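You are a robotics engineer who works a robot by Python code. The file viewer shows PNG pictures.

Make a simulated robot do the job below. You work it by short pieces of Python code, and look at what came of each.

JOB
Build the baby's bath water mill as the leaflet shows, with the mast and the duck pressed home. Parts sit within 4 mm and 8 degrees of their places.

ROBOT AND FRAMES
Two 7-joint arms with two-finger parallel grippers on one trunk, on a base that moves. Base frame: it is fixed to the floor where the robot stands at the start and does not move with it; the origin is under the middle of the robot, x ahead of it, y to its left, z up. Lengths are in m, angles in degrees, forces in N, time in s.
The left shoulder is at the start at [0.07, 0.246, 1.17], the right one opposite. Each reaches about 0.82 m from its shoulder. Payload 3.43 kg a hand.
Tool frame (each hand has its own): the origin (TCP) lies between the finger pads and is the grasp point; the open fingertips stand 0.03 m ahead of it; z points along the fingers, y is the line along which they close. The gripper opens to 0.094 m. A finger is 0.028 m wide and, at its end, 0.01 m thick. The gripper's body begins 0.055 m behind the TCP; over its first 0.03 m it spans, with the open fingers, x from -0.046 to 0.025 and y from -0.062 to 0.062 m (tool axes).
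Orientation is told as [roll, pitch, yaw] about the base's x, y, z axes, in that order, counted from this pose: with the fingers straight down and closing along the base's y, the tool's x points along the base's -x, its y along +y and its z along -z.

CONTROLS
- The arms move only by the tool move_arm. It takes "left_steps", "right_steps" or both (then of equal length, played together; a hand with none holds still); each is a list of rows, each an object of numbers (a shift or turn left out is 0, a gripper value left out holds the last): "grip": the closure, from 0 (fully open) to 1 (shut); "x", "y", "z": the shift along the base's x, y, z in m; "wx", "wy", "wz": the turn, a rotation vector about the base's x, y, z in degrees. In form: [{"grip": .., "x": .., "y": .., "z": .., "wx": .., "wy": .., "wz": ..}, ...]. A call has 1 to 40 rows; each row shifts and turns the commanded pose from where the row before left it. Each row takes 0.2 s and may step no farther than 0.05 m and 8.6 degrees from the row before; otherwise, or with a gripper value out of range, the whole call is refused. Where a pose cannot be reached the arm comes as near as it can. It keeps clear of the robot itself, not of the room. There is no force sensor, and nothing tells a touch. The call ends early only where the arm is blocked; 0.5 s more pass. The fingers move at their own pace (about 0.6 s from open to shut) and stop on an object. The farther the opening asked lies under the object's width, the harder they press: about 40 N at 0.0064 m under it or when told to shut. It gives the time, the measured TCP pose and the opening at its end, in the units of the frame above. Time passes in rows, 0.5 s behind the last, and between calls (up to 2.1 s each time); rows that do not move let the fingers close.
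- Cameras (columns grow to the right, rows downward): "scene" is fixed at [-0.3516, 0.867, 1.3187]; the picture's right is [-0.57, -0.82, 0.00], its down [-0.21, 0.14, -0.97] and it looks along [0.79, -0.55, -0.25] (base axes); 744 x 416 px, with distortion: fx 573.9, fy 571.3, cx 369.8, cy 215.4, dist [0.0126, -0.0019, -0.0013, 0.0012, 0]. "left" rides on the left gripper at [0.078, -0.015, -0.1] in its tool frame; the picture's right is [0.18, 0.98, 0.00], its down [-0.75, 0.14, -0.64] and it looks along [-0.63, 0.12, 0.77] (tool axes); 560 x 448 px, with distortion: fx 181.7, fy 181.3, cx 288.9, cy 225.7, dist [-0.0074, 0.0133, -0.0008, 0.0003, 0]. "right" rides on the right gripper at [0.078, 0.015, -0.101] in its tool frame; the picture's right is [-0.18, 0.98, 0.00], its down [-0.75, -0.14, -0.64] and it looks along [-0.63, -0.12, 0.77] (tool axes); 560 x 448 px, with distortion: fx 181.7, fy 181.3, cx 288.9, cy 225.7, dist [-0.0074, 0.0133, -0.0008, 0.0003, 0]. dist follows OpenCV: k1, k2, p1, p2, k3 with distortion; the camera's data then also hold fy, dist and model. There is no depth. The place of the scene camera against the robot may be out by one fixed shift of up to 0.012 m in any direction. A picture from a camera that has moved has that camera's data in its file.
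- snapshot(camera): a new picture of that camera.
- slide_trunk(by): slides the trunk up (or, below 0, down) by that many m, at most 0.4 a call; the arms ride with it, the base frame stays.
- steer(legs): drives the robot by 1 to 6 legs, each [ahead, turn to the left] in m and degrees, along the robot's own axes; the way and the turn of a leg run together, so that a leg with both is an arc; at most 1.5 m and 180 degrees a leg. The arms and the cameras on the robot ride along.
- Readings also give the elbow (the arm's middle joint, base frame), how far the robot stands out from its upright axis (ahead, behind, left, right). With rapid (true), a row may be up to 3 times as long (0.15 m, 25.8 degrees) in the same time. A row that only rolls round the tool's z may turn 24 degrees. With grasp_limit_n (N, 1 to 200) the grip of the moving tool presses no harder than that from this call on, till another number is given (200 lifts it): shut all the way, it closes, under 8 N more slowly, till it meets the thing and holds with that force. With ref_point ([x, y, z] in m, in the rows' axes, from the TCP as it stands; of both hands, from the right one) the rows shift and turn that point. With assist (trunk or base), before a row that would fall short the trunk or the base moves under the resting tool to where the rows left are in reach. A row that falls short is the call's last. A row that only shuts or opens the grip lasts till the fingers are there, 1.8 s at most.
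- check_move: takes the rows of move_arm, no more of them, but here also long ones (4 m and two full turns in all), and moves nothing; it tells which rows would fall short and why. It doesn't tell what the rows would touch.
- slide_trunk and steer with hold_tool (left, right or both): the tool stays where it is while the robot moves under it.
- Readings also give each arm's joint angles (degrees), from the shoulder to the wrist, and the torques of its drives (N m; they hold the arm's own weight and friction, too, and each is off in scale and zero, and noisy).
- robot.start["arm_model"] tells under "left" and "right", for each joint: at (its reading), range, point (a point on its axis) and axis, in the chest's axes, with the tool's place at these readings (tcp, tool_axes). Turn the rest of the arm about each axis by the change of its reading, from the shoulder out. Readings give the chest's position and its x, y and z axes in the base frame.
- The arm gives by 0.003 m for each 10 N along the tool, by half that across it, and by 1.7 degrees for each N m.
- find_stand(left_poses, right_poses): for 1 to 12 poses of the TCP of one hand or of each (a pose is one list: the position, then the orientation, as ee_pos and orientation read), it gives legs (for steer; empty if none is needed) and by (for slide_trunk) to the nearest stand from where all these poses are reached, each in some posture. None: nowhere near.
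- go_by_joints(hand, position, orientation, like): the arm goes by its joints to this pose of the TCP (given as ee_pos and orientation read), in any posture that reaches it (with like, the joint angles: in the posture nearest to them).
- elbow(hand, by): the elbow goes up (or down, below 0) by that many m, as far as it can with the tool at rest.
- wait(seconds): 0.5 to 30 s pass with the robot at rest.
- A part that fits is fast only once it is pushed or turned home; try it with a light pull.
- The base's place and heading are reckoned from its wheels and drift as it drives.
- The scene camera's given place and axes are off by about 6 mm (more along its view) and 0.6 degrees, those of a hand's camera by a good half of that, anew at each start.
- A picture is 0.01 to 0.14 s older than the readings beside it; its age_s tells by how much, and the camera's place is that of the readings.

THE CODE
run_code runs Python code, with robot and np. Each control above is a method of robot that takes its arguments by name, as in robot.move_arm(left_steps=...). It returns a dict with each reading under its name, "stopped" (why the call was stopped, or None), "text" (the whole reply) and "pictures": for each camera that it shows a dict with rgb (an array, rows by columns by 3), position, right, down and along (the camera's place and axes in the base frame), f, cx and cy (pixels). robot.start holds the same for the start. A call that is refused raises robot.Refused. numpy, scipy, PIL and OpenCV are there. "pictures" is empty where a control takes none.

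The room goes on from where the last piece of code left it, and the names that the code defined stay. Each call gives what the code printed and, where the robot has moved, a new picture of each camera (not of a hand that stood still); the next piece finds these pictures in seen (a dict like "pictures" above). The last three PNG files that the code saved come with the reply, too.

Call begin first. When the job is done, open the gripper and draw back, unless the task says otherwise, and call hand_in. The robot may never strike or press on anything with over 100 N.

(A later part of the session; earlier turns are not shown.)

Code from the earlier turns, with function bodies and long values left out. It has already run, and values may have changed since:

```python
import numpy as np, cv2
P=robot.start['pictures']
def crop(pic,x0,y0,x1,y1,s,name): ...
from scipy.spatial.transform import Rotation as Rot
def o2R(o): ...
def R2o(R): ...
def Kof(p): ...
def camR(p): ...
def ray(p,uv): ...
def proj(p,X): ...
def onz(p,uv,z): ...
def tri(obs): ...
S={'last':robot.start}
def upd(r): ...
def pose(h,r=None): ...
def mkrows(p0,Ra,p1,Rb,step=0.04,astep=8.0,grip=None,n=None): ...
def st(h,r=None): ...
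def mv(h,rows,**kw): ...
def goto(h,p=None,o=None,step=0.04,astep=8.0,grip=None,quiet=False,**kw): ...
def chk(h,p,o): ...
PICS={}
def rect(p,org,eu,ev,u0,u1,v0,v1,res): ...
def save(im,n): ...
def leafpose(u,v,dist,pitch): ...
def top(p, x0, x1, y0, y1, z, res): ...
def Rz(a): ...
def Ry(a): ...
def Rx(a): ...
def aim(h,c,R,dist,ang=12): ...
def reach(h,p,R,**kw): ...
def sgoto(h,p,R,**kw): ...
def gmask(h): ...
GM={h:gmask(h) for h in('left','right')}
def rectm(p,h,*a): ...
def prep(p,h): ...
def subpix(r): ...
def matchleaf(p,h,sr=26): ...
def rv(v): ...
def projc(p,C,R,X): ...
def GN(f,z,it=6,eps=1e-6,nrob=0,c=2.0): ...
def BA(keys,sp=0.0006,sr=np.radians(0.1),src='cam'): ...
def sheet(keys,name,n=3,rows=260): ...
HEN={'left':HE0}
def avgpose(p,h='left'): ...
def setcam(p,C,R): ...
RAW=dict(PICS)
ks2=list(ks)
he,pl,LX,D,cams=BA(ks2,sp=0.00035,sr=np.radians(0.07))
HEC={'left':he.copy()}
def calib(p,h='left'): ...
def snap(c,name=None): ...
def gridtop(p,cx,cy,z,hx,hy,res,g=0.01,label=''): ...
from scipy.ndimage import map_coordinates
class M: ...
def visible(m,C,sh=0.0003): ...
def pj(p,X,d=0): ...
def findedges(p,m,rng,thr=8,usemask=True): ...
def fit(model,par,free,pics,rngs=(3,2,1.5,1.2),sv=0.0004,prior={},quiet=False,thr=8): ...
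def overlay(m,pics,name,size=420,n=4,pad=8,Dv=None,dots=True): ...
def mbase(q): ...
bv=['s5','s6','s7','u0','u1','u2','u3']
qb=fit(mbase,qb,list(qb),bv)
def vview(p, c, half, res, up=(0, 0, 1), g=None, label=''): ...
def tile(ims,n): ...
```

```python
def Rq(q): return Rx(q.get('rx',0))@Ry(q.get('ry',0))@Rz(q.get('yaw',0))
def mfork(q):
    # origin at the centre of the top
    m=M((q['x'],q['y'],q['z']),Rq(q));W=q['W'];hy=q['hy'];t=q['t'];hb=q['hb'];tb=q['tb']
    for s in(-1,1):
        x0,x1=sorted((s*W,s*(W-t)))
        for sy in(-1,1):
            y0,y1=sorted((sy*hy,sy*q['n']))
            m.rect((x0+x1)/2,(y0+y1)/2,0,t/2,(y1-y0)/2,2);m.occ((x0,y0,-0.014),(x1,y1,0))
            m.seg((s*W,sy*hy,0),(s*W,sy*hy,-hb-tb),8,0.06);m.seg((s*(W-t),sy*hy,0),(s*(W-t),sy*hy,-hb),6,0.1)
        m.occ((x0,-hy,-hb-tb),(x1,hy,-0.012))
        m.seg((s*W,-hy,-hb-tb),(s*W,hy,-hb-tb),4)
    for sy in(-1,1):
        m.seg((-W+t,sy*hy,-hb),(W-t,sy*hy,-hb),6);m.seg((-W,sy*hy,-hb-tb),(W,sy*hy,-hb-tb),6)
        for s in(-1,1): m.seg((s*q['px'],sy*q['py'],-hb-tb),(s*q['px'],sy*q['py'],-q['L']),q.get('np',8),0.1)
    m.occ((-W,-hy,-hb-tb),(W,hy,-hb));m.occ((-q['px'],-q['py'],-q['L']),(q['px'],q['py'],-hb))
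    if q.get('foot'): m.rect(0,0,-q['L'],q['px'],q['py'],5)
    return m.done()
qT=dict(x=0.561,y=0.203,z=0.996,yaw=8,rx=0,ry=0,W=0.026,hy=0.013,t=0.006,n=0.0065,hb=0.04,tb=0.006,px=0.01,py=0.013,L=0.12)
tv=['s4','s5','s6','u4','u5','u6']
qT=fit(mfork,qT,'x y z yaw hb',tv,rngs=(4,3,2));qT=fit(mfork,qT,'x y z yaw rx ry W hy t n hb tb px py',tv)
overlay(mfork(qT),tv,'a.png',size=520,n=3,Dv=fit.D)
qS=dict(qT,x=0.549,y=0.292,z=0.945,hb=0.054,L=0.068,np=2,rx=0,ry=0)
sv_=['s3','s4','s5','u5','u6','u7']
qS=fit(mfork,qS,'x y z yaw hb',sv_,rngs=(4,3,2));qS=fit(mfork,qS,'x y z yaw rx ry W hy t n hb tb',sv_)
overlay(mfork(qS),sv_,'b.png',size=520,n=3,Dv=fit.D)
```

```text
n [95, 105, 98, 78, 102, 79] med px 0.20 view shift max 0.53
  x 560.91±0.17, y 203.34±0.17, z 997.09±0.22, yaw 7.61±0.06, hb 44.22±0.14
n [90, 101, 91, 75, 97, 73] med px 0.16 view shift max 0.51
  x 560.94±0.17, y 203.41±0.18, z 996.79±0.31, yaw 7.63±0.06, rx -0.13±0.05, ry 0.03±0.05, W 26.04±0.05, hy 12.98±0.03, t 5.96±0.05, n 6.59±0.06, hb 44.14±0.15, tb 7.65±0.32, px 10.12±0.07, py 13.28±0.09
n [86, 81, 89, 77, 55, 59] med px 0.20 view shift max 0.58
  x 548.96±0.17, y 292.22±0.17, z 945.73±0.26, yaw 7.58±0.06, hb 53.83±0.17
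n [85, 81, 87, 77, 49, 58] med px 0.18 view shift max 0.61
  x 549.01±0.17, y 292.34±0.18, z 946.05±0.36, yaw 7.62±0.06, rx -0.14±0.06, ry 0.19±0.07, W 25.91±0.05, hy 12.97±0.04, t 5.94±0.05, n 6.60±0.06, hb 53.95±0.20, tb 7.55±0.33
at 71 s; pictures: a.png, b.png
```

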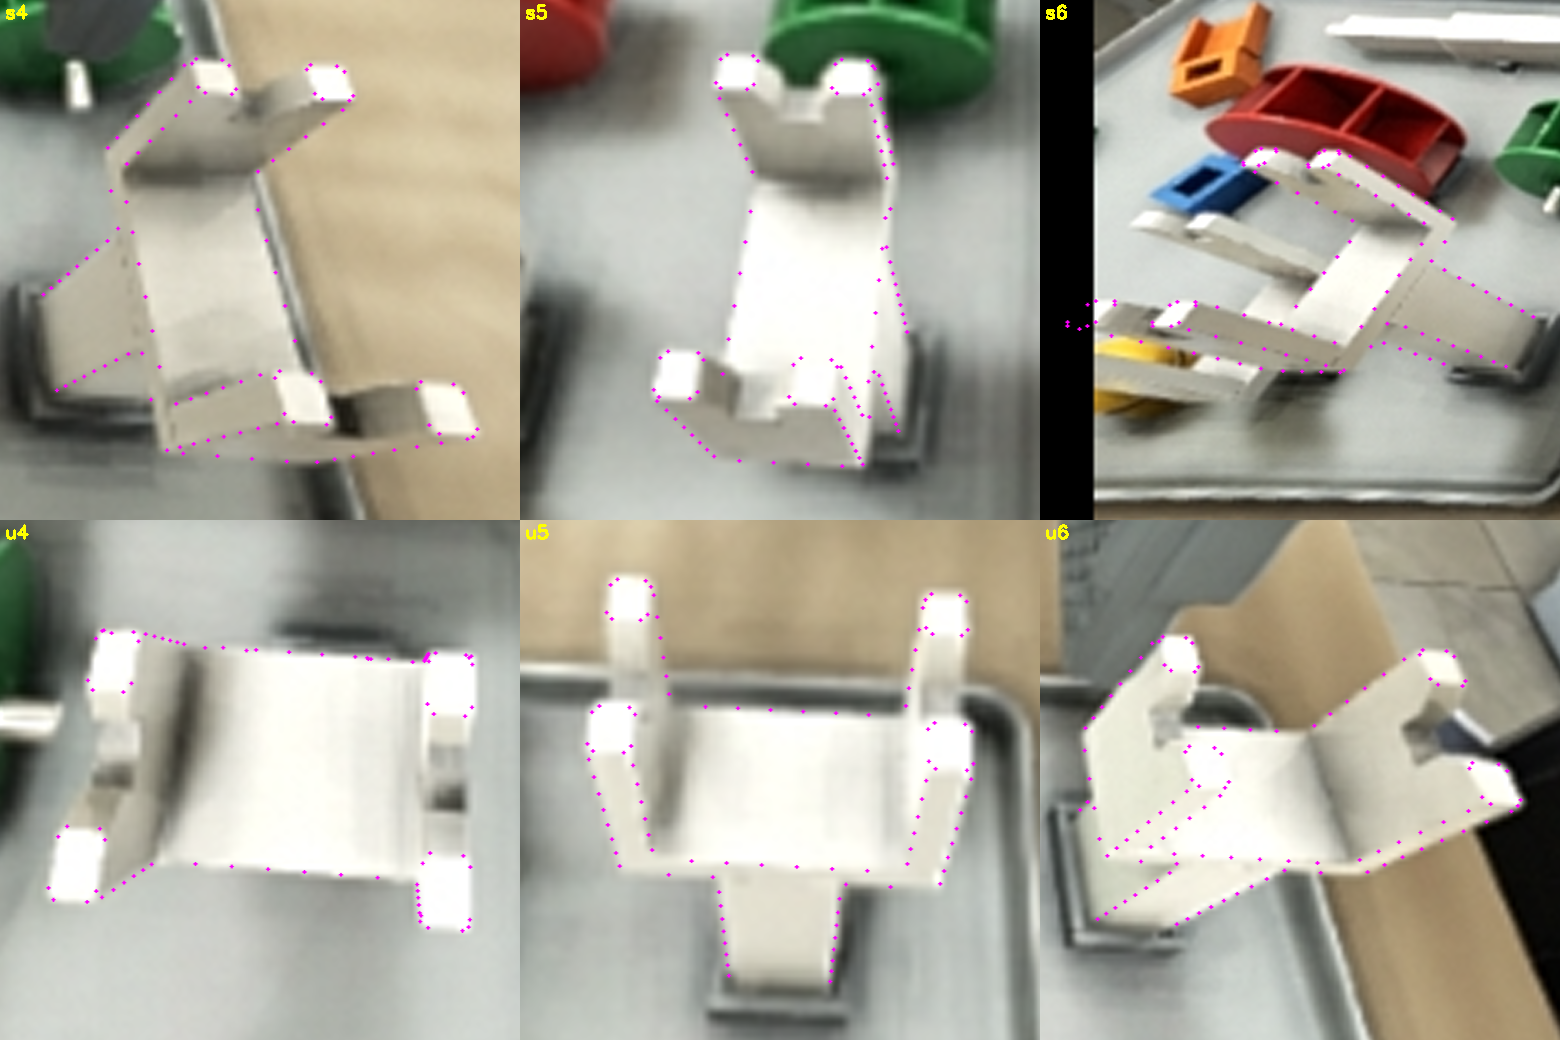

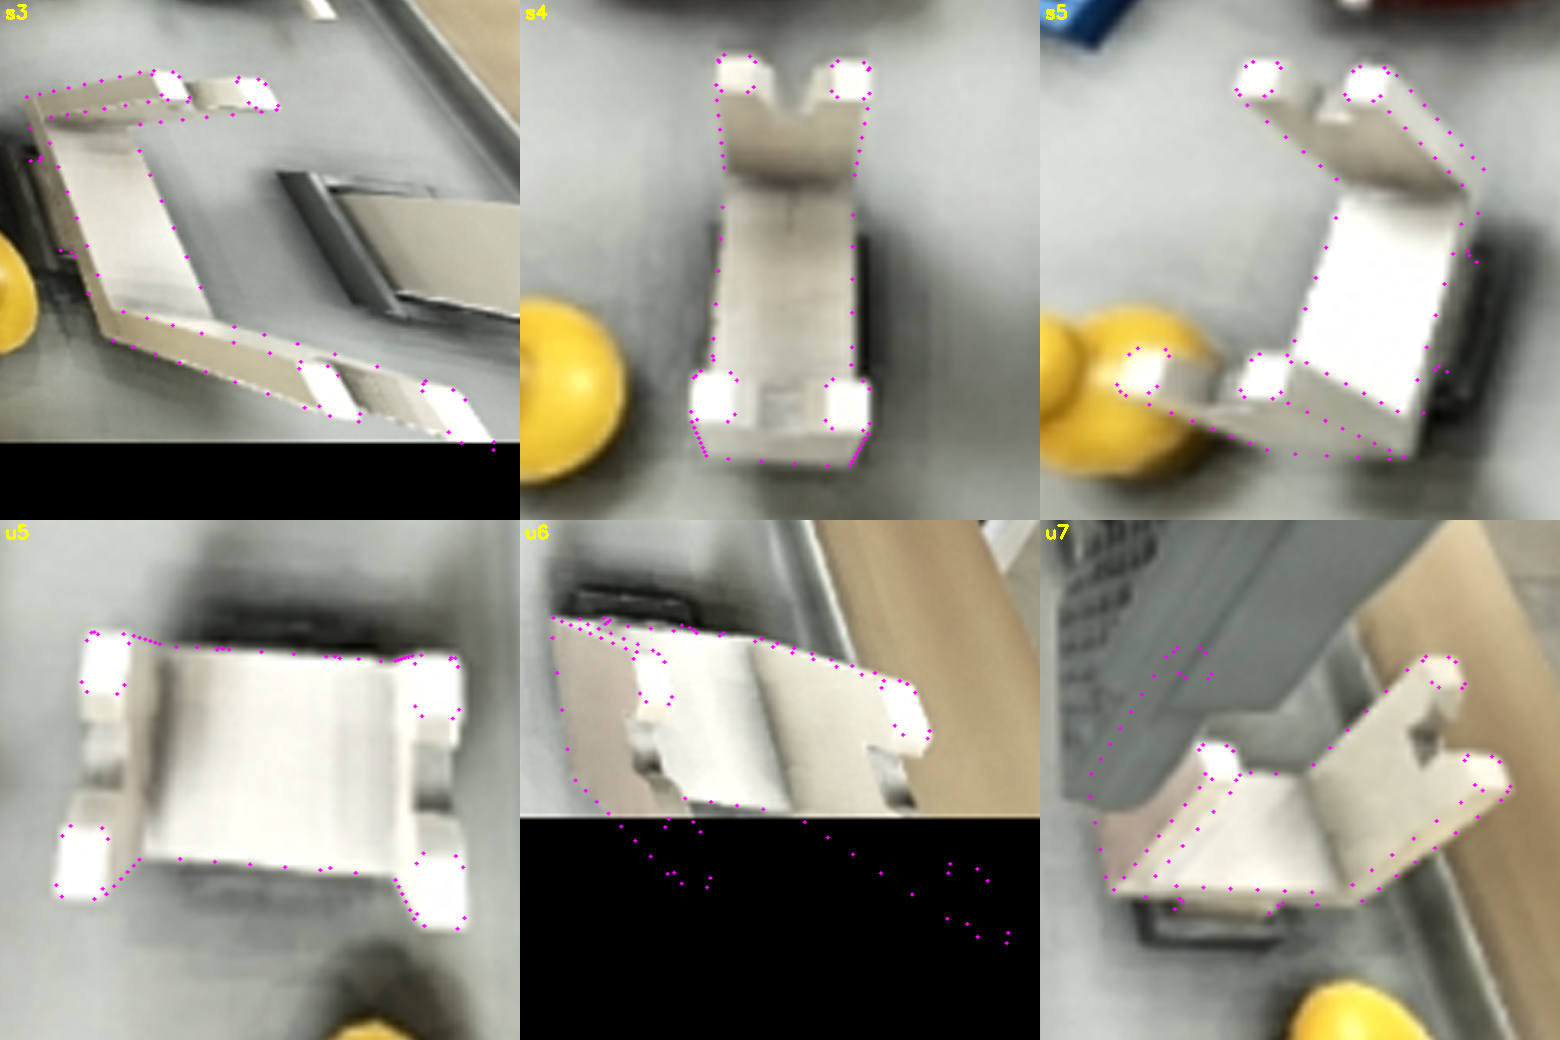

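```python
goto('left',[0.54,0.40,1.07],None)
r=upd(robot.elbow(hand='left',by=0.2));st('left');print(r['left_elbow'])
sgoto('left',[0.5609,0.2034,1.045],[0,0,-82.4]);print(S['last']['left_elbow'])
p=snap('left','g0')
q=fit(mfork,qT,'x y',['g0'],sv=1e-5)
print(p['toolf'][0],R2o(p['toolf'][1]))
overlay(mfork(q),['g0'],'a.png',size=700,pad=40)
```

```text
left t 71.8 pos [0.5397, 0.4037, 1.0712] ori [0.0, 0.1, -90.0] w 0.0942 q [113.0, 89.1, 82.0, 117.8, -36.2, -129.5, -14.0] chest [0.1402, 0.0001, 1.1719]
left t 73.5 pos [0.5406, 0.4021, 1.0701] ori [0.0, 0.1, -90.1] w 0.0942 q [112.6, 89.3, 81.3, 118.1, -37.5, -128.1, -15.0] chest [0.1411, 0.0004, 1.1777]
[0.242, 0.5383, 1.186]
left t 75.2 pos [0.5596, 0.2008, 1.0446] ori [0.2, 0.3, -82.3] w 0.0942 q [111.5, 59.1, 78.4, 121.7, -41.8, -110.0, 14.6] chest [0.1409, -0.0001, 1.168]
[0.3744, 0.4801, 1.228]
n [99] med px 0.19 view shift max 0.00
  x 560.83±0.06, y 202.49±0.07
[0.5595 0.2007 1.0446] [  0.2387   0.2326 -82.3273]
at 75 s; pictures: scene, left, a.png
```

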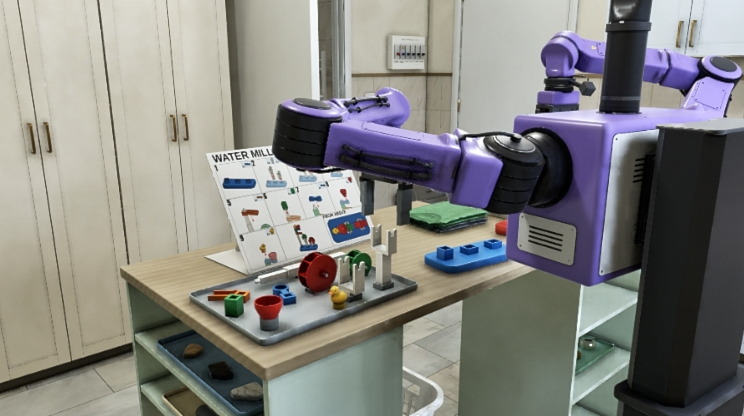

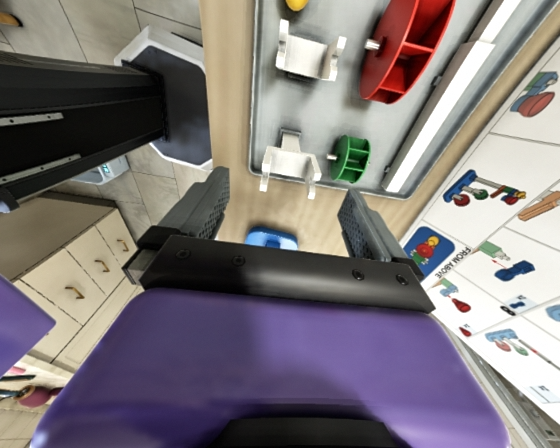

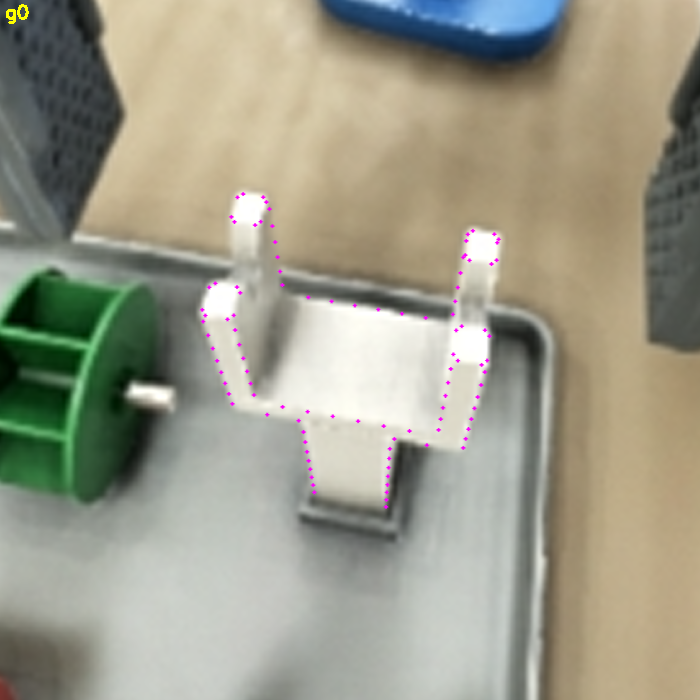

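```python
def rel(model,q,p,free='x y',**kw):
    qq=fit(model,q,free,[p],sv=1e-6,quiet=True,**kw);return qq
def step(h,dx=0,dy=0,dz=0,w=(0,0,0),n=1,grip=None,hold=0,**kw):
    d=dict(x=dx/n,y=dy/n,z=dz/n,wx=w[0]/n,wy=w[1]/n,wz=w[2]/n);d={k:float(v) for k,v in d.items()}
    if grip is not None: d['grip']=float(grip)
    return mv(h,[dict(d) for i in range(n)]+[{'x':0.0} for i in range(hold)],**kw)
def show():
    p=snap('left');t=p['toolf'][0]
    q=dict(qT);q['z']=t[2]-0.0478
    q=rel(mfork,q,p,'x y');print(S['last']['t'],np.round(t*1000,1),R2o(p['toolf'][1]).round(2),'fork-tcp',round((q['x']-t[0])*1000,2),round((q['y']-t[1])*1000,2))
show()
for d in [(0,0),(0,.0005),(0,.0005),(0,.0005),(0,.0005),(0.0005,0),(0.0005,0),(0.0005,0),(-0.0005,0),(0,-0.0005),(0,0)]:
    step('left',d[0],d[1]);print(d,end=' ');show()
```

```text
75.2 [ 559.5  200.7 1044.6] [  0.24   0.23 -82.33] fork-tcp 1.28 1.88
(0, 0) 75.6 [ 560.7  200.9 1044.5] [  0.22   0.01 -82.32] fork-tcp 1.22 1.05
(0, 0.0005) 76.1 [ 560.7  203.7 1043.9] [  0.25   0.02 -82.32] fork-tcp 0.71 -0.07
(0, 0.0005) 76.3 [ 560.7  203.8 1043.8] [  0.25   0.03 -82.31] fork-tcp 0.65 -0.33
(0, 0.0005) 76.8 [ 561.8  203.2 1043.7] [  0.24   0.05 -82.36] fork-tcp -0.04 -0.99
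(0, 0.0005) 77.1 [ 560.9  203.9 1043.4] [  0.2    0.08 -82.29] fork-tcp 0.62 -1.83
(0.0005, 0) 77.4 [ 560.9  204.  1043.4] [  0.21   0.08 -82.3 ] fork-tcp 0.68 -1.9
(0.0005, 0) 77.9 [ 561.9  204.5 1044.5] [  0.26   0.06 -82.29] fork-tcp -1.04 -1.77
(0.0005, 0) 78.1 [ 561.9  204.5 1044.5] [  0.22   0.06 -82.45] fork-tcp -1.16 -1.81
(-0.0005, 0) 78.4 [ 561.8  204.4 1044.5] [  0.27   0.06 -82.45] fork-tcp -1.01 -1.71
(0, -0.0005) 79.0 [ 561.7  204.4 1044.7] [  0.26   0.08 -82.41] fork-tcp -0.44 -1.15
(0, 0) 79.2 [ 561.6  204.3 1044.8] [  0.32   0.08 -82.41] fork-tcp -0.41 -0.93
at 79 s; pictures: scene
```

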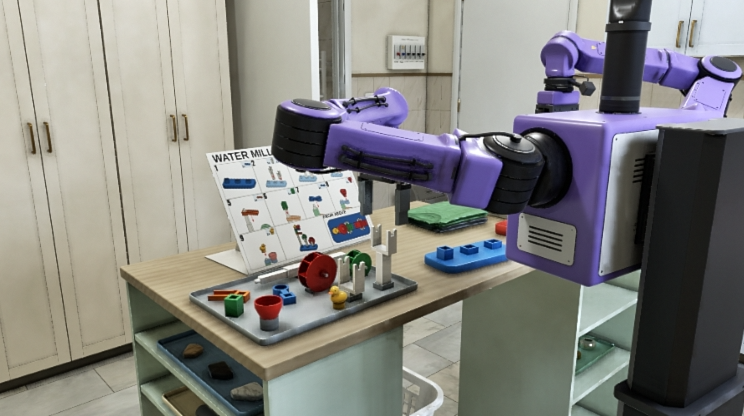

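```python
def wait(s=1.0): return upd(robot.wait(seconds=s))
for i in range(3): wait(1.0);show()
for d in [(0,-0.0005),(0,-0.0005),(0.0005,0),(0,0.0003),(0,0.0003),(-0.0003,0),(-0.0003,0)]:
    step('left',d[0],d[1]);wait(1.0);print(d,end=' ');show()
```

```text
80.2 [ 561.7  204.4 1044.8] [  0.27   0.08 -82.41] fork-tcp -0.45 -1.03
81.2 [ 561.7  204.4 1044.8] [  0.26   0.08 -82.41] fork-tcp -0.49 -1.0
82.2 [ 561.7  204.4 1044.8] [  0.27   0.08 -82.41] fork-tcp -0.49 -1.0
(0, -0.0005) 83.5 [ 561.7  204.4 1044.8] [  0.26   0.08 -82.41] fork-tcp -0.47 -1.01
(0, -0.0005) 84.8 [ 561.7  204.4 1044.8] [  0.27   0.08 -82.41] fork-tcp -0.52 -0.92
(0.0005, 0) 86.3 [ 562.5  203.1 1044.3] [  0.24   0.08 -82.38] fork-tcp -1.43 -0.37
(0, 0.0003) 87.5 [ 562.6  203.1 1044.3] [  0.24   0.08 -82.38] fork-tcp -1.43 -0.43
(0, 0.0003) 88.8 [ 562.6  203.1 1044.3] [  0.24   0.08 -82.38] fork-tcp -1.46 -0.4
(-0.0003, 0) 90.3 [ 562.   203.6 1044.3] [  0.25   0.08 -82.44] fork-tcp -0.73 -0.93
(-0.0003, 0) 91.5 [ 562.   203.7 1044.3] [  0.25   0.08 -82.44] fork-tcp -0.72 -0.96
at 92 s; pictures: scene
```

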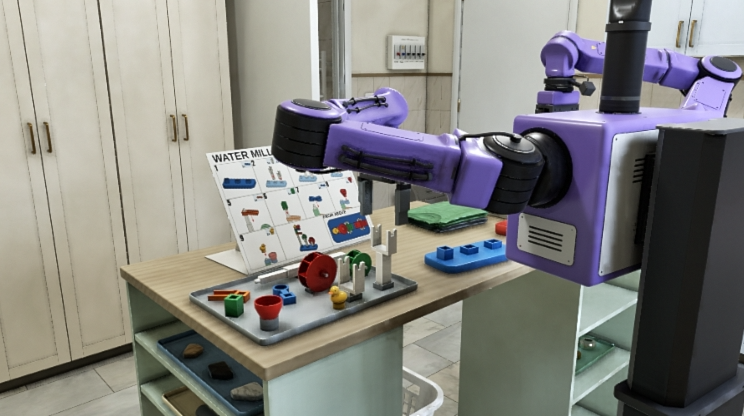

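```python
def go(h,p=None,o=None,settle=0.8,check=True,**kw):
    p0,Ra=pose(h)
    if check:
        t=reach(h,p0 if p is None else p,Ra if o is None else o)
        if 'every row is in reach' not in t: raise RuntimeError('not reachable '+t)
    kw['quiet']=True
    r=goto(h,p,o,**kw)
    if r.get('stopped'): st(h); raise RuntimeError('stopped')
    if settle: wait(settle)
    st(h); return r
def gval(w): return float(np.clip(1-w/0.0942,0,1))
def grip(h,w=None,N=None):
    kw={} if N is None else dict(grasp_limit_n=N)
    r=mv(h,[{'grip':1.0 if w is None else gval(w)}],**kw);wait(0.6);print(h,'width',S['last'][h+'_width']);return r
grip('left',0.072)
go('left',[0.5609,0.2034,0.987],[0,0,-82.4],step=0.015)
p=snap('left','g1');t=p['toolf'][0]
q=fit(mfork,qT,'x y z yaw',['g1'],sv=1e-6)
print(t,R2o(p['toolf'][1]),np.array([q['x'],q['y'],q['z']])-t)
overlay(mfork(q),['g1'],'a.png',size=700,pad=40)
```

```text
left width 0.072
left t 94.8 pos [0.5622, 0.2014, 0.9876] ori [0.2, 0.1, -82.1] w 0.072 q [103.6, 59.7, 77.0, 122.6, -53.0, -103.0, 11.8] chest [0.1409, 0.0001, 1.1683]
n [101] med px 0.21 view shift max 0.00
  x 561.51±0.05, y 202.26±0.10, z 997.34±0.17, yaw 8.06±0.15
[0.5623 0.2019 0.9875] [  0.2109   0.1373 -82.1762] [-0.0008  0.0004  0.0098]
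at 95 s; pictures: scene, left, a.png
```

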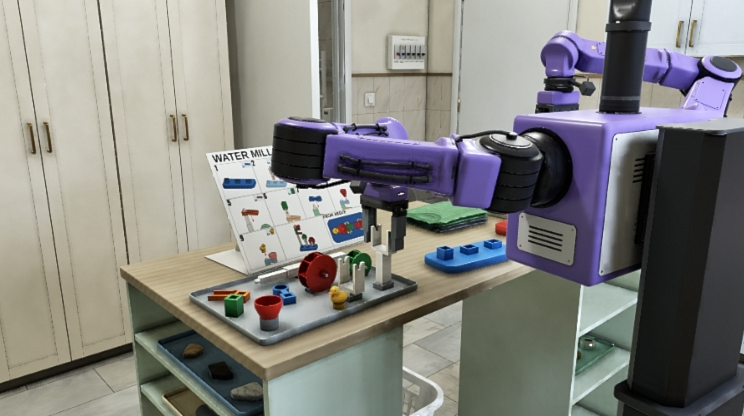

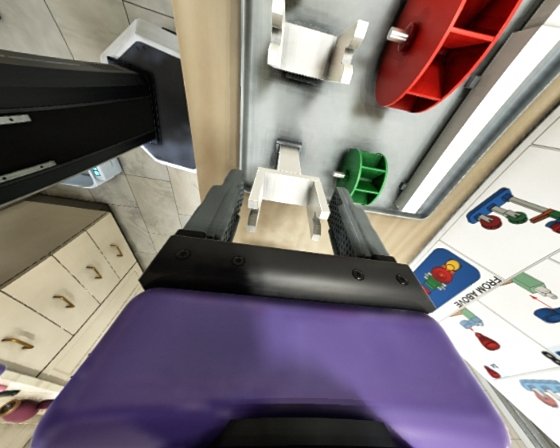

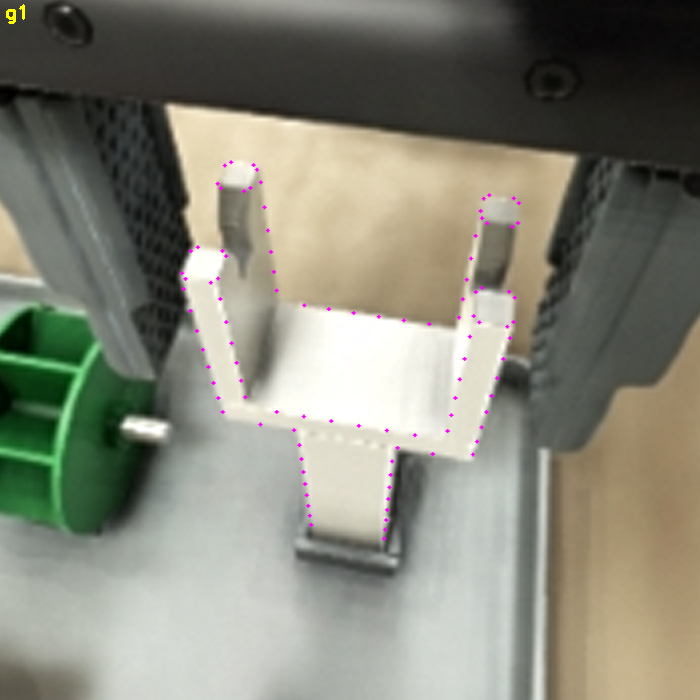

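```python
step('left',-0.0008,0.0005);wait(0.8)
grip('left',None,20)
p=snap('left','g2');t=p['toolf'][0]
q=fit(mfork,qT,'x y z yaw rx ry',['g2'],sv=1e-6);print(t,np.array([q['x'],q['y'],q['z']])-t)
step('left',dz=0.02,n=5);wait(0.5)
step('left',dz=0.04,n=3);wait(0.8);st('left')
p=snap('left','g3');t3=p['toolf'][0]
crop(p['rgb'][::-1,::-1],210,190,340,330,7,'a.png')
crop(snap('scene'),330,150,440,300,7,'b.png')
```

```text
left width 0.0559
n [104] med px 0.20 view shift max 0.00
  x 561.37±0.06, y 203.11±0.13, z 996.89±0.18, yaw 7.91±0.16, rx 0.14±0.15, ry 0.08±0.09
[0.561  0.2032 0.9869] [ 0.0003 -0.0001  0.01  ]
left t 101.6 pos [0.5606, 0.2025, 1.0474] ori [-0.1, -0.3, -82.1] w 0.0559 q [109.6, 59.6, 80.2, 121.4, -41.8, -110.6, 14.6] chest [0.1406, 0.0003, 1.1714]
at 102 s; pictures: scene, left, a.png, b.png
```

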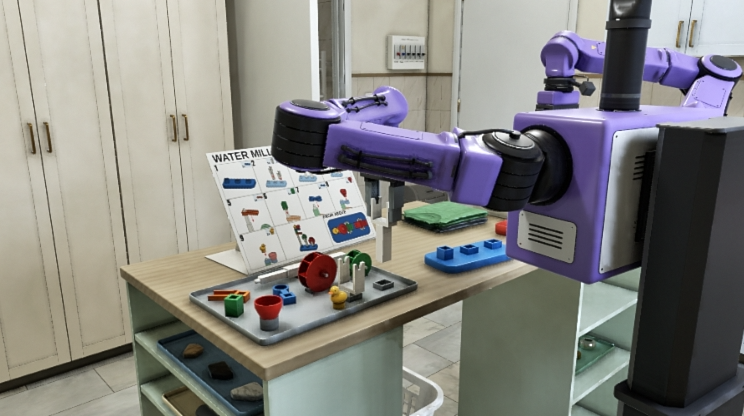

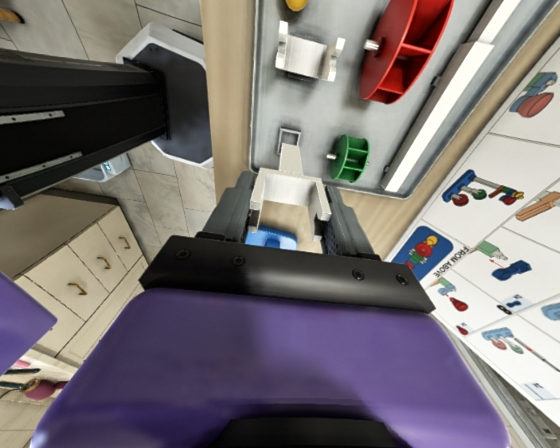

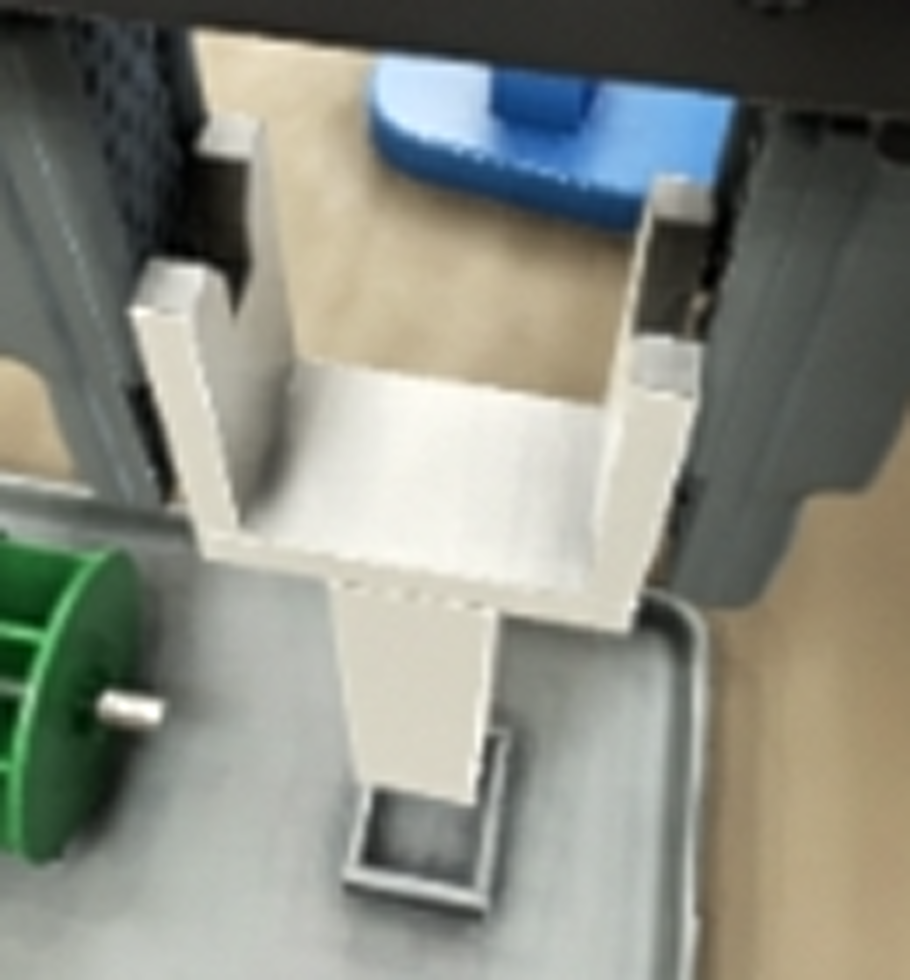

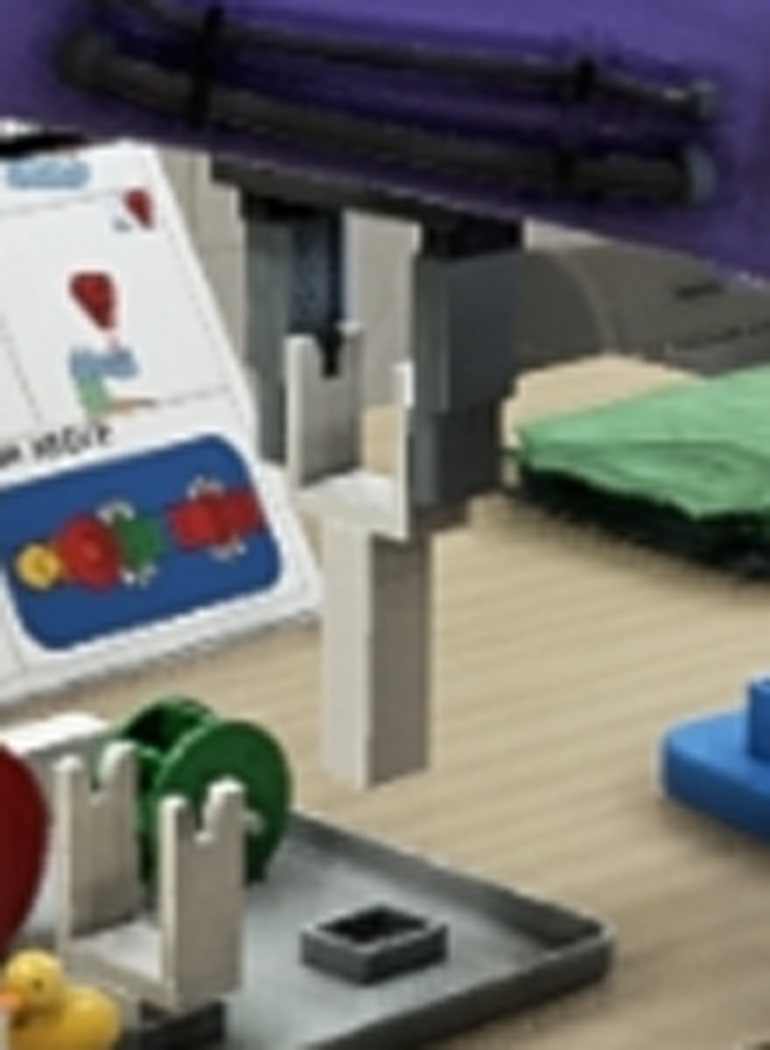

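```python
qh=dict(q,x=q['x']+t3[0]-t[0],y=q['y']+t3[1]-t[1],z=q['z']+t3[2]-t[2],L=0.134,foot=1,px=0.01,py=0.013,tb=0.008,hb=0.044,W=0.026,t=0.006,hy=0.013)
qh=fit(mfork,qh,'x y z yaw rx ry L',['g3'],sv=1e-6,rngs=(2,1.5,1.2,1.2))
print(np.array([qh['x'],qh['y'],qh['z']])-t3,R2o(PICS['g3']['toolf'][1]))
overlay(mfork(qh),['g3'],'a.png',size=700,pad=10)
save(tile([gridtop(PICS[k],0.615,0.505,0.897,0.035,0.035,0.00016,label=k) for k in['s2','s3','u8','u9']]+[gridtop(PICS[k],0.69,0.47,0.872,0.045,0.045,0.00016*45/35,label=k) for k in['s2','s3','u8','u9']],4),'b.png')
```

```text
n [115] med px 0.19 view shift max 0.00
  x 561.31±0.06, y 202.43±0.13, z 1057.06±0.18, yaw 7.99±0.16, rx 0.28±0.15, ry 0.04±0.07, L 130.32±1.16
[ 0.0004 -0.0002  0.0099] [ -0.1212  -0.256  -82.1187]
at 102 s; pictures: a.png, b.png
```

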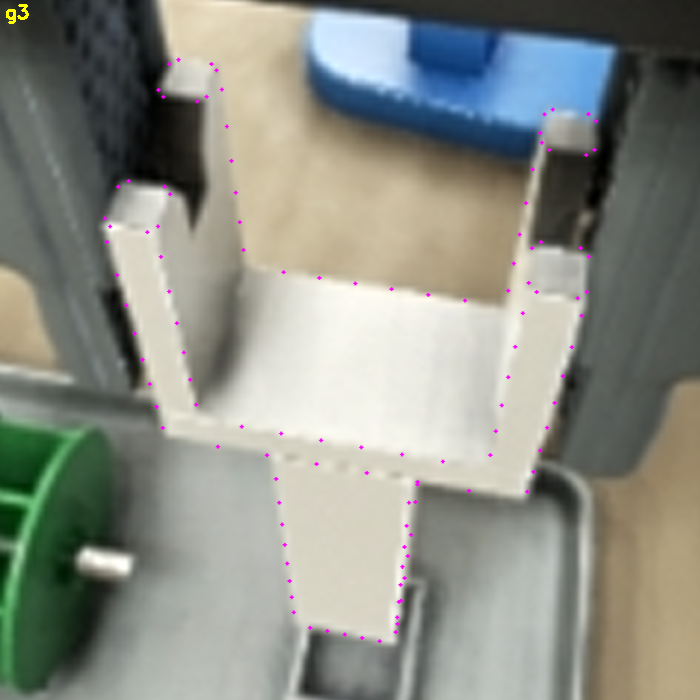

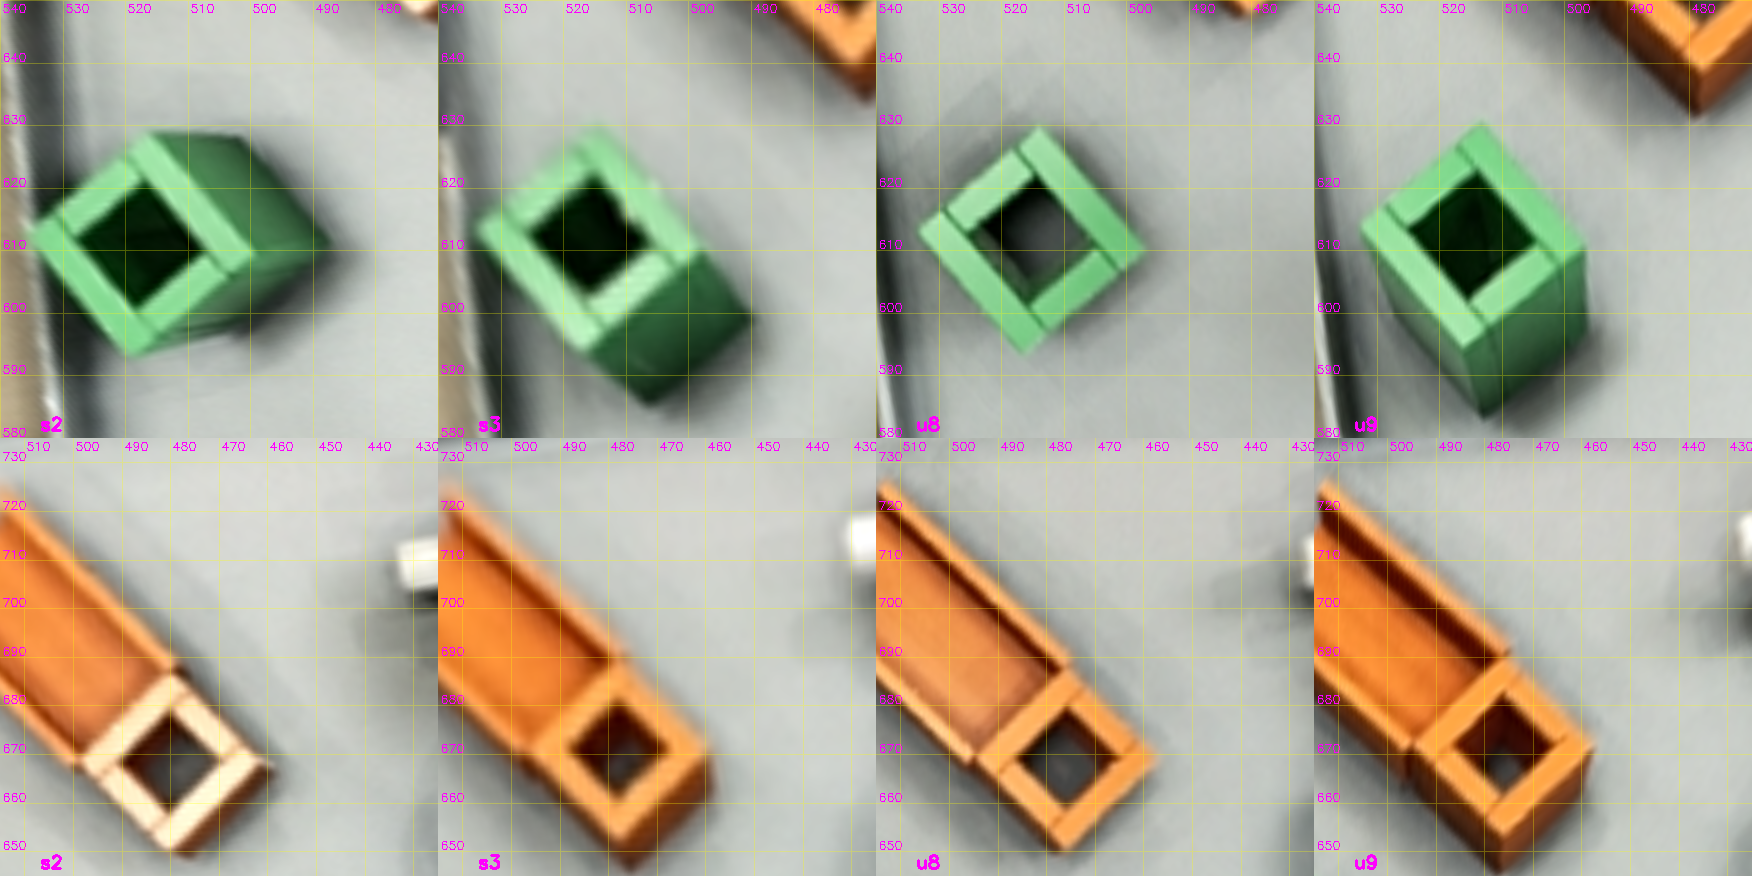

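```python
def mspacer(q):
    m=M((q['x'],q['y'],q['z']),Rq(q));h=q['h'];m.rect(0,0,0,q['hi'],q['hi'],6);m.box((-h,-h,-q['H']),(h,h,0),n=6);return m.done()
qG=dict(x=0.612,y=0.5155,z=0.9,yaw=40,h=0.0127,hi=0.0076,H=0.036)
qG=fit(mspacer,qG,'x y z yaw h hi H',['s2','s3','u8','u9','s4'])
overlay(mspacer(qG),['s2','s3','u8','u9','s4'],'a.png',size=340,n=5,Dv=fit.D)
print('floor',qG['z']-qG['H'])
def bframe(qb,dx,dy,z): return np.array([qb['x'],qb['y'],0])+Rz(qb['yaw'])@np.array([dx,dy,z])
Lf=qT['z']-(qG['z']-qG['H']);print('L',Lf)
tgt=bframe(qb,0,0,qb['z']+Lf-0.010+0.012)
go('left',[tgt[0],tgt[1],1.05],[0,0,-90+qb['yaw']])
go('left',tgt,[0,0,-90+qb['yaw']],step=0.01)
p=snap('left','h0')
crop(p['rgb'][::-1,::-1],210,220,340,360,7,'b.png')
```

```text
n [71, 68, 76, 73, 77] med px 0.13 view shift max 0.85
  x 611.03±0.21, y 515.18±0.25, z 900.22±0.53, yaw 40.20±0.16, h 12.80±0.04, hi 7.41±0.04, H 36.47±0.29
floor 0.8637456195441943
L 0.13304222527273513
left t 104.3 pos [0.59, -0.0749, 1.0503] ori [0.2, 0.3, -91.7] w 0.0559 q [106.4, 5.6, 83.7, 84.8, -40.2, -105.8, 19.6] chest [0.1409, -0.0003, 1.1693]
left t 106.0 pos [0.5886, -0.0732, 1.0317] ori [-0.1, -0.2, -91.1] w 0.0559 q [104.8, 6.0, 82.6, 85.9, -42.5, -103.0, 19.2] chest [0.141, -0.0004, 1.1693]
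at 106 s; pictures: scene, left, a.png, b.png
```

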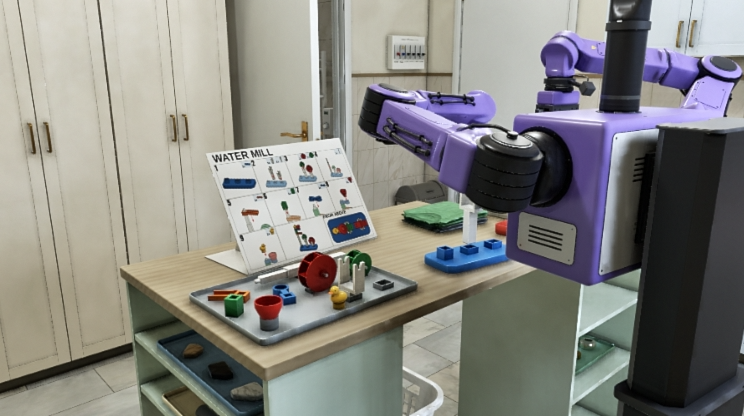

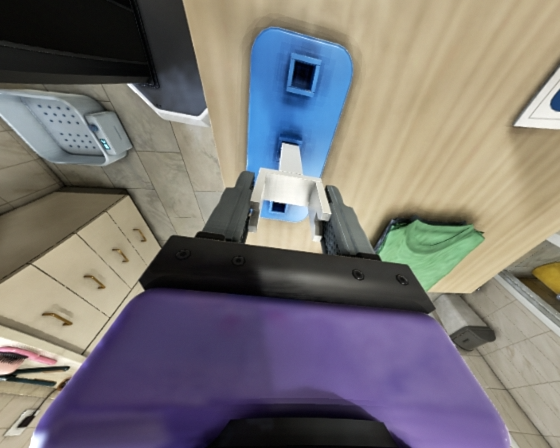

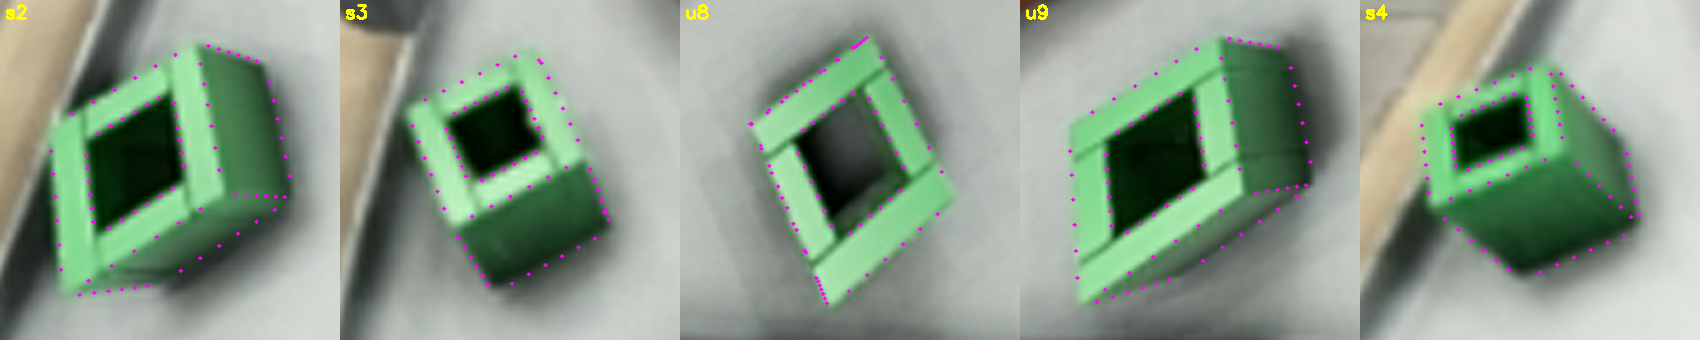

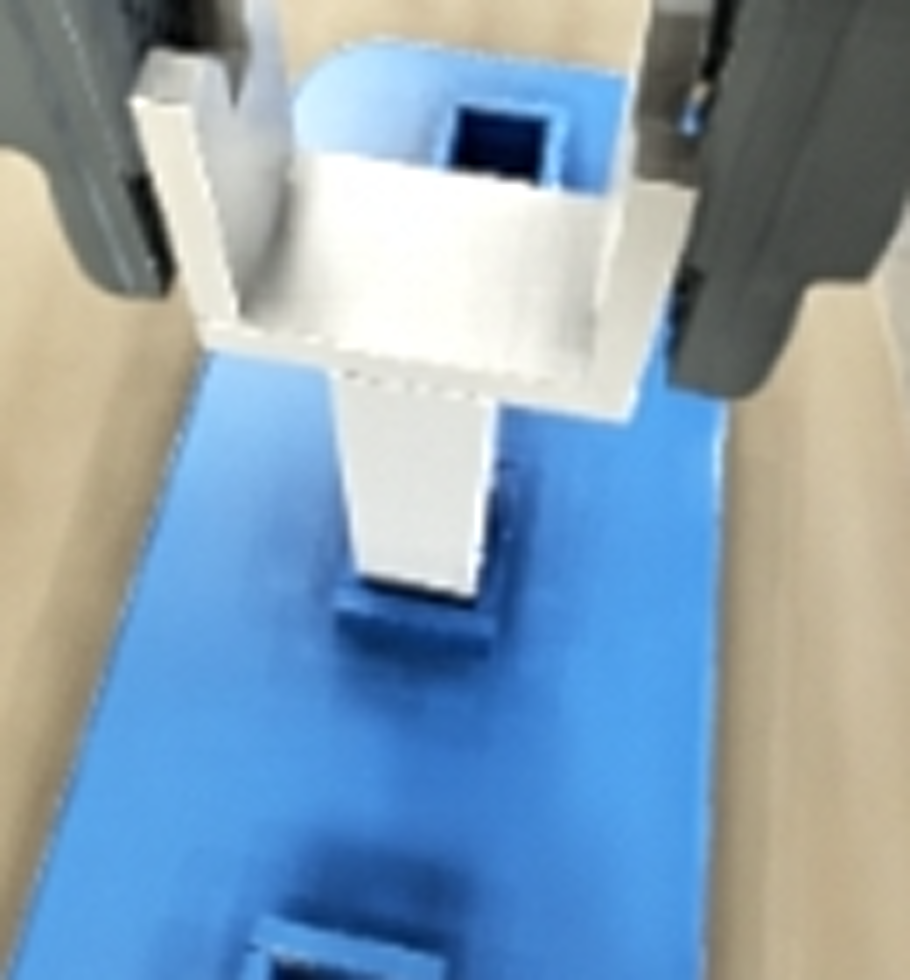

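```python
def mbase(q,occ=None):
    m=M((q['x'],q['y'],q.get('dz',0)),Rq(q))
    for cy,hx,hy,z,w in((q['d1'],q['hm'],q['hm'],q['zm'],q['wm']),(0,q['hx'],q['hy'],q['z'],q['w']),(-q['d2'],q['hx'],q['hy'],q['z'],q['w'])):
        m.rect(0,cy,z,hx,hy,8)
        m.box((-hx-w,cy-hy-w,q['z0']),(hx+w,cy+hy+w,z),n=5,vert=False)
    m.B+=q.get('occ',[])
    return m.done()
qb['wm']=0.004;qb['dz']=0
qb=fit(mbase,qb,'x y yaw d1 d2 hm hx hy w wm z zm z0',bv)
def grow(B,g=0.0012): return [(o,R,lo-g,hi+g) for o,R,lo,hi in B]
def totool(q,p):
    t,R=p['toolf'];return R.T@(np.array([q['x'],q['y'],q['z']])-t),R.T@Rq(q)
def fromtool(q,T,p):
    t,R=p['toolf'] if isinstance(p,dict) else p
    X=t+R@T[0];e=Rot.from_matrix(R@T[1]).as_euler('XYZ',degrees=True)
    return dict(q,x=X[0],y=X[1],z=X[2],rx=e[0],ry=e[1],yaw=e[2])
def fmask(h,w):
    # gripper mask for opening w: body polygon plus projected fingers
    m=np.ones((448,560),np.uint8)
    poly=[(0,448),(0,400),(110,290),(140,262),(166,229),(425,257),(445,310),(560,440),(560,448)] if h=='left' else [(0,448),(0,430),(110,322),(148,266),(425,232),(468,295),(560,375),(560,448)]
    cv2.fillPoly(m,[np.array(poly,np.int32)],0)
    c0,r0=HEN[h];e=HEC[h];C=c0+r0@e[:3];R=r0@rv(e[3:])
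    for s in(-1,1):
        pts=[(x,s*(w/2+y),z) for x in(-.015,.015) for y,z in((-0.001,0.031),(0.011,0.031),(0.021,0.005),(0.023,-0.06),(-0.001,-0.06))]
        uv=projc(P[h],C,R,np.array(pts));cv2.fillConvexPoly(m,cv2.convexHull(uv.astype(np.int32)),0)
    return m
qh['L']=0.133;Th=totool(qh,PICS['g3'])
def measure_fork(p,qh,Th,dy,zs,verbose=True):
    p['mask']=None;p['mask']=fmask('left',0.062)
    a=fromtool(qh,Th,p)
    a=fit(mfork,a,'x y z yaw rx ry',[p],sv=1e-6,rngs=(2,1.5,1.2),quiet=not verbose)
    b=fit(mbase,dict(qb,occ=grow(mfork(a).B)),'x y dz yaw',[p],sv=1e-6,rngs=(2.5,1.5,1.2),prior=dict(dz=0.0005,yaw=0.1),quiet=not verbose)
    foot=np.array([a['x'],a['y'],a['z']])+Rq(a)@[0,0,-a['L']]
    e=foot-bframe(b,0,dy,zs+b['dz'])
    print('foot-socket mm',np.round(e*1000,2),'tilt',round(a['rx'],2),round(a['ry'],2),'dyaw',round(a['yaw']-b['yaw'],2),'inhand',np.round(totool(a,p)[0]*1000,2),'base',round(b['x']*1000,1),round(b['y']*1000,1),'tcp',np.round(p['toolf'][0]*1000,1))
    return e,a,b
def both(*ms):
    m=M();m.P=np.vstack([x.P for x in ms]);m.T=np.vstack([x.T for x in ms]);m.B=sum([x.B for x in ms],[]);return m
e,a,b=measure_fork(PICS['h0'],qh,Th,0,qb['z'])
overlay(both(mfork(a),mbase(b)),['h0'],'a.png',size=1100,pad=5)
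```

```text
n [164, 168, 168, 118, 181, 117, 178] med px 0.13 view shift max 0.61
  x 588.71±0.16, y -74.70±0.19, yaw -1.31±0.02, d1 77.11±0.14, d2 80.06±0.15, hm 10.25±0.03, hx 10.40±0.03, hy 13.44±0.03, w 3.90±0.03, wm 3.85±0.04, z 897.27±0.40, zm 907.28±0.37, z0 881.43±0.45
n [88] med px 0.19 view shift max 0.00
  x 589.08±0.06, y -73.81±0.19, z 1042.22±0.26, yaw -1.21±0.19, rx -0.01±0.11, ry -0.06±0.07
n [106] med px 0.11 view shift max 0.00
  x 589.32±0.07, y -74.97±0.05, dz 0.24±0.23, yaw -1.31±0.05
foot-socket mm [-0.09  1.15 11.71] tilt -0.01 -0.06 dyaw 0.1 inhand [  0.18   0.21 -10.46] base 589.3 -75.0 tcp [ 588.8  -74.  1031.8]
at 106 s; pictures: a.png
```

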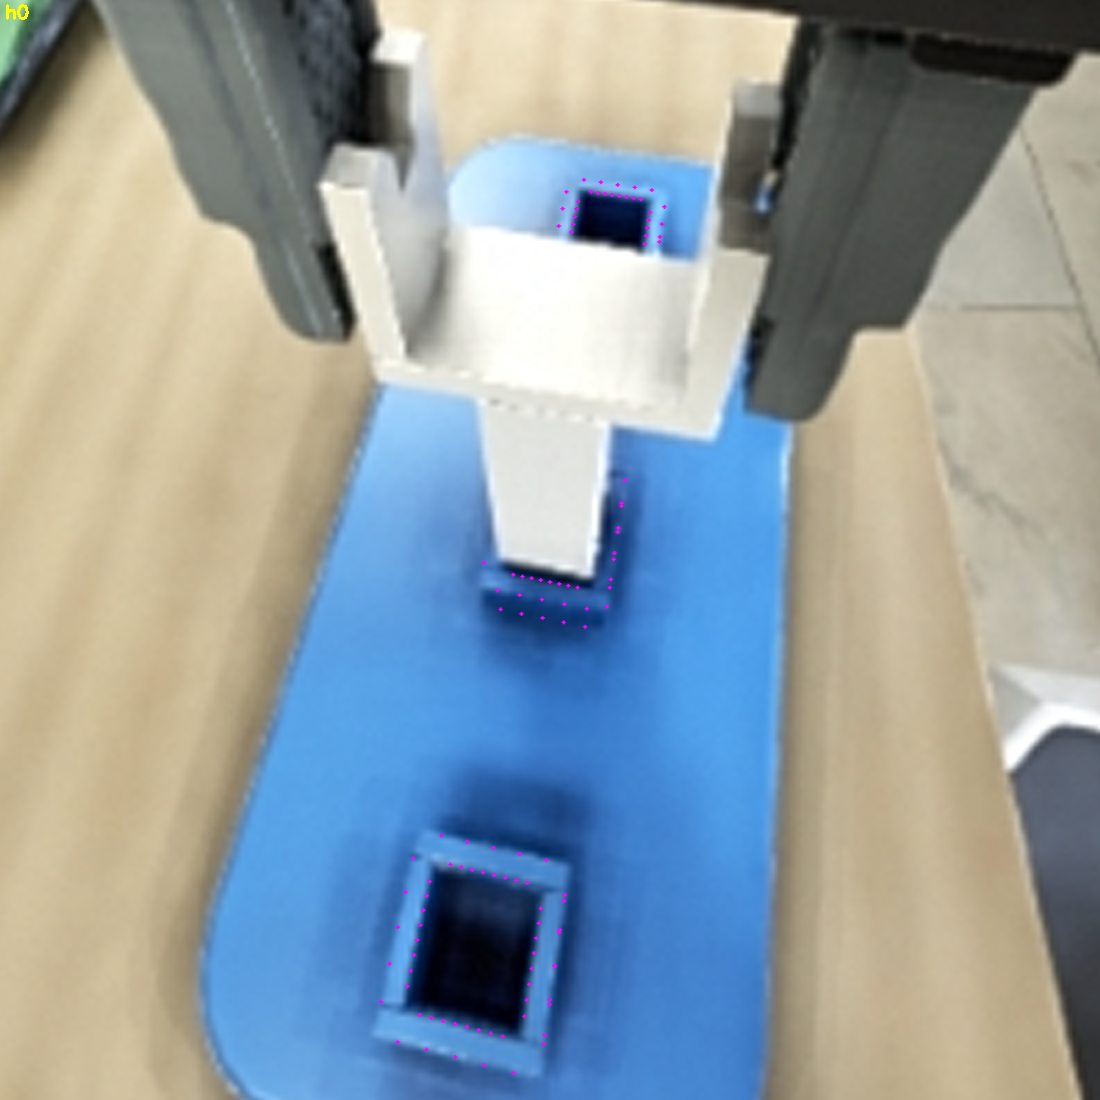

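```python
def servo(h,meas,ztarget,tol=0.00025,n=6,gain=0.9):
    for i in range(n):
        e=meas()
        if abs(e[0])<tol and abs(e[1])<tol and abs(e[2]-ztarget)<0.0008: return e
        dz=ztarget-e[2] if abs(e[2]-ztarget)>=0.0008 else 0
        step(h,-gain*e[0],-gain*e[1],dz,n=max(1,int(abs(dz)/0.004)));wait(0.8)
    return meas()
def mT():
    global A_,B_
    e,A_,B_=measure_fork(snap('left','cur'),qh,Th,0,qb['z'],False);return e
e=servo('left',mT,0.002)
crop(PICS['cur']['rgb'][::-1,::-1],240,275,300,335,14,'a.png')
```

```text
foot-socket mm [-0.08  1.14 11.68] tilt -0.0 -0.07 dyaw 0.11 inhand [  0.16   0.21 -10.43] base 589.3 -75.0 tcp [ 588.8  -74.  1031.8]
foot-socket mm [-0.32 -0.07  2.26] tilt -0.12 -0.03 dyaw 0.11 inhand [  0.36   0.23 -10.52] base 588.5 -74.7 tcp [ 587.9  -74.8 1021.9]
foot-socket mm [-0.26 -0.09  2.12] tilt -0.1 -0.05 dyaw 0.22 inhand [  0.3    0.22 -10.43] base 588.5 -74.7 tcp [ 587.9  -74.9 1021.8]
foot-socket mm [-0.28 -0.06  2.21] tilt -0.06 -0.04 dyaw 0.05 inhand [  0.23   0.21 -10.49] base 588.5 -74.7 tcp [ 587.9  -74.9 1021.9]
foot-socket mm [-0.29 -0.07  2.18] tilt -0.1 -0.04 dyaw 0.15 inhand [  0.3    0.22 -10.48] base 588.5 -74.7 tcp [ 587.9  -74.9 1021.9]
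foot-socket mm [ 0.34 -0.26  1.81] tilt -0.13 -0.11 dyaw 0.17 inhand [  0.31   0.2  -10.49] base 588.4 -75.1 tcp [ 588.3  -75.3 1021.5]
foot-socket mm [ 0.41 -0.28  1.7 ] tilt -0.13 -0.11 dyaw 0.16 inhand [  0.26   0.21 -10.38] base 588.4 -75.1 tcp [ 588.4  -75.3 1021.5]
at 113 s; pictures: scene, left, a.png
```

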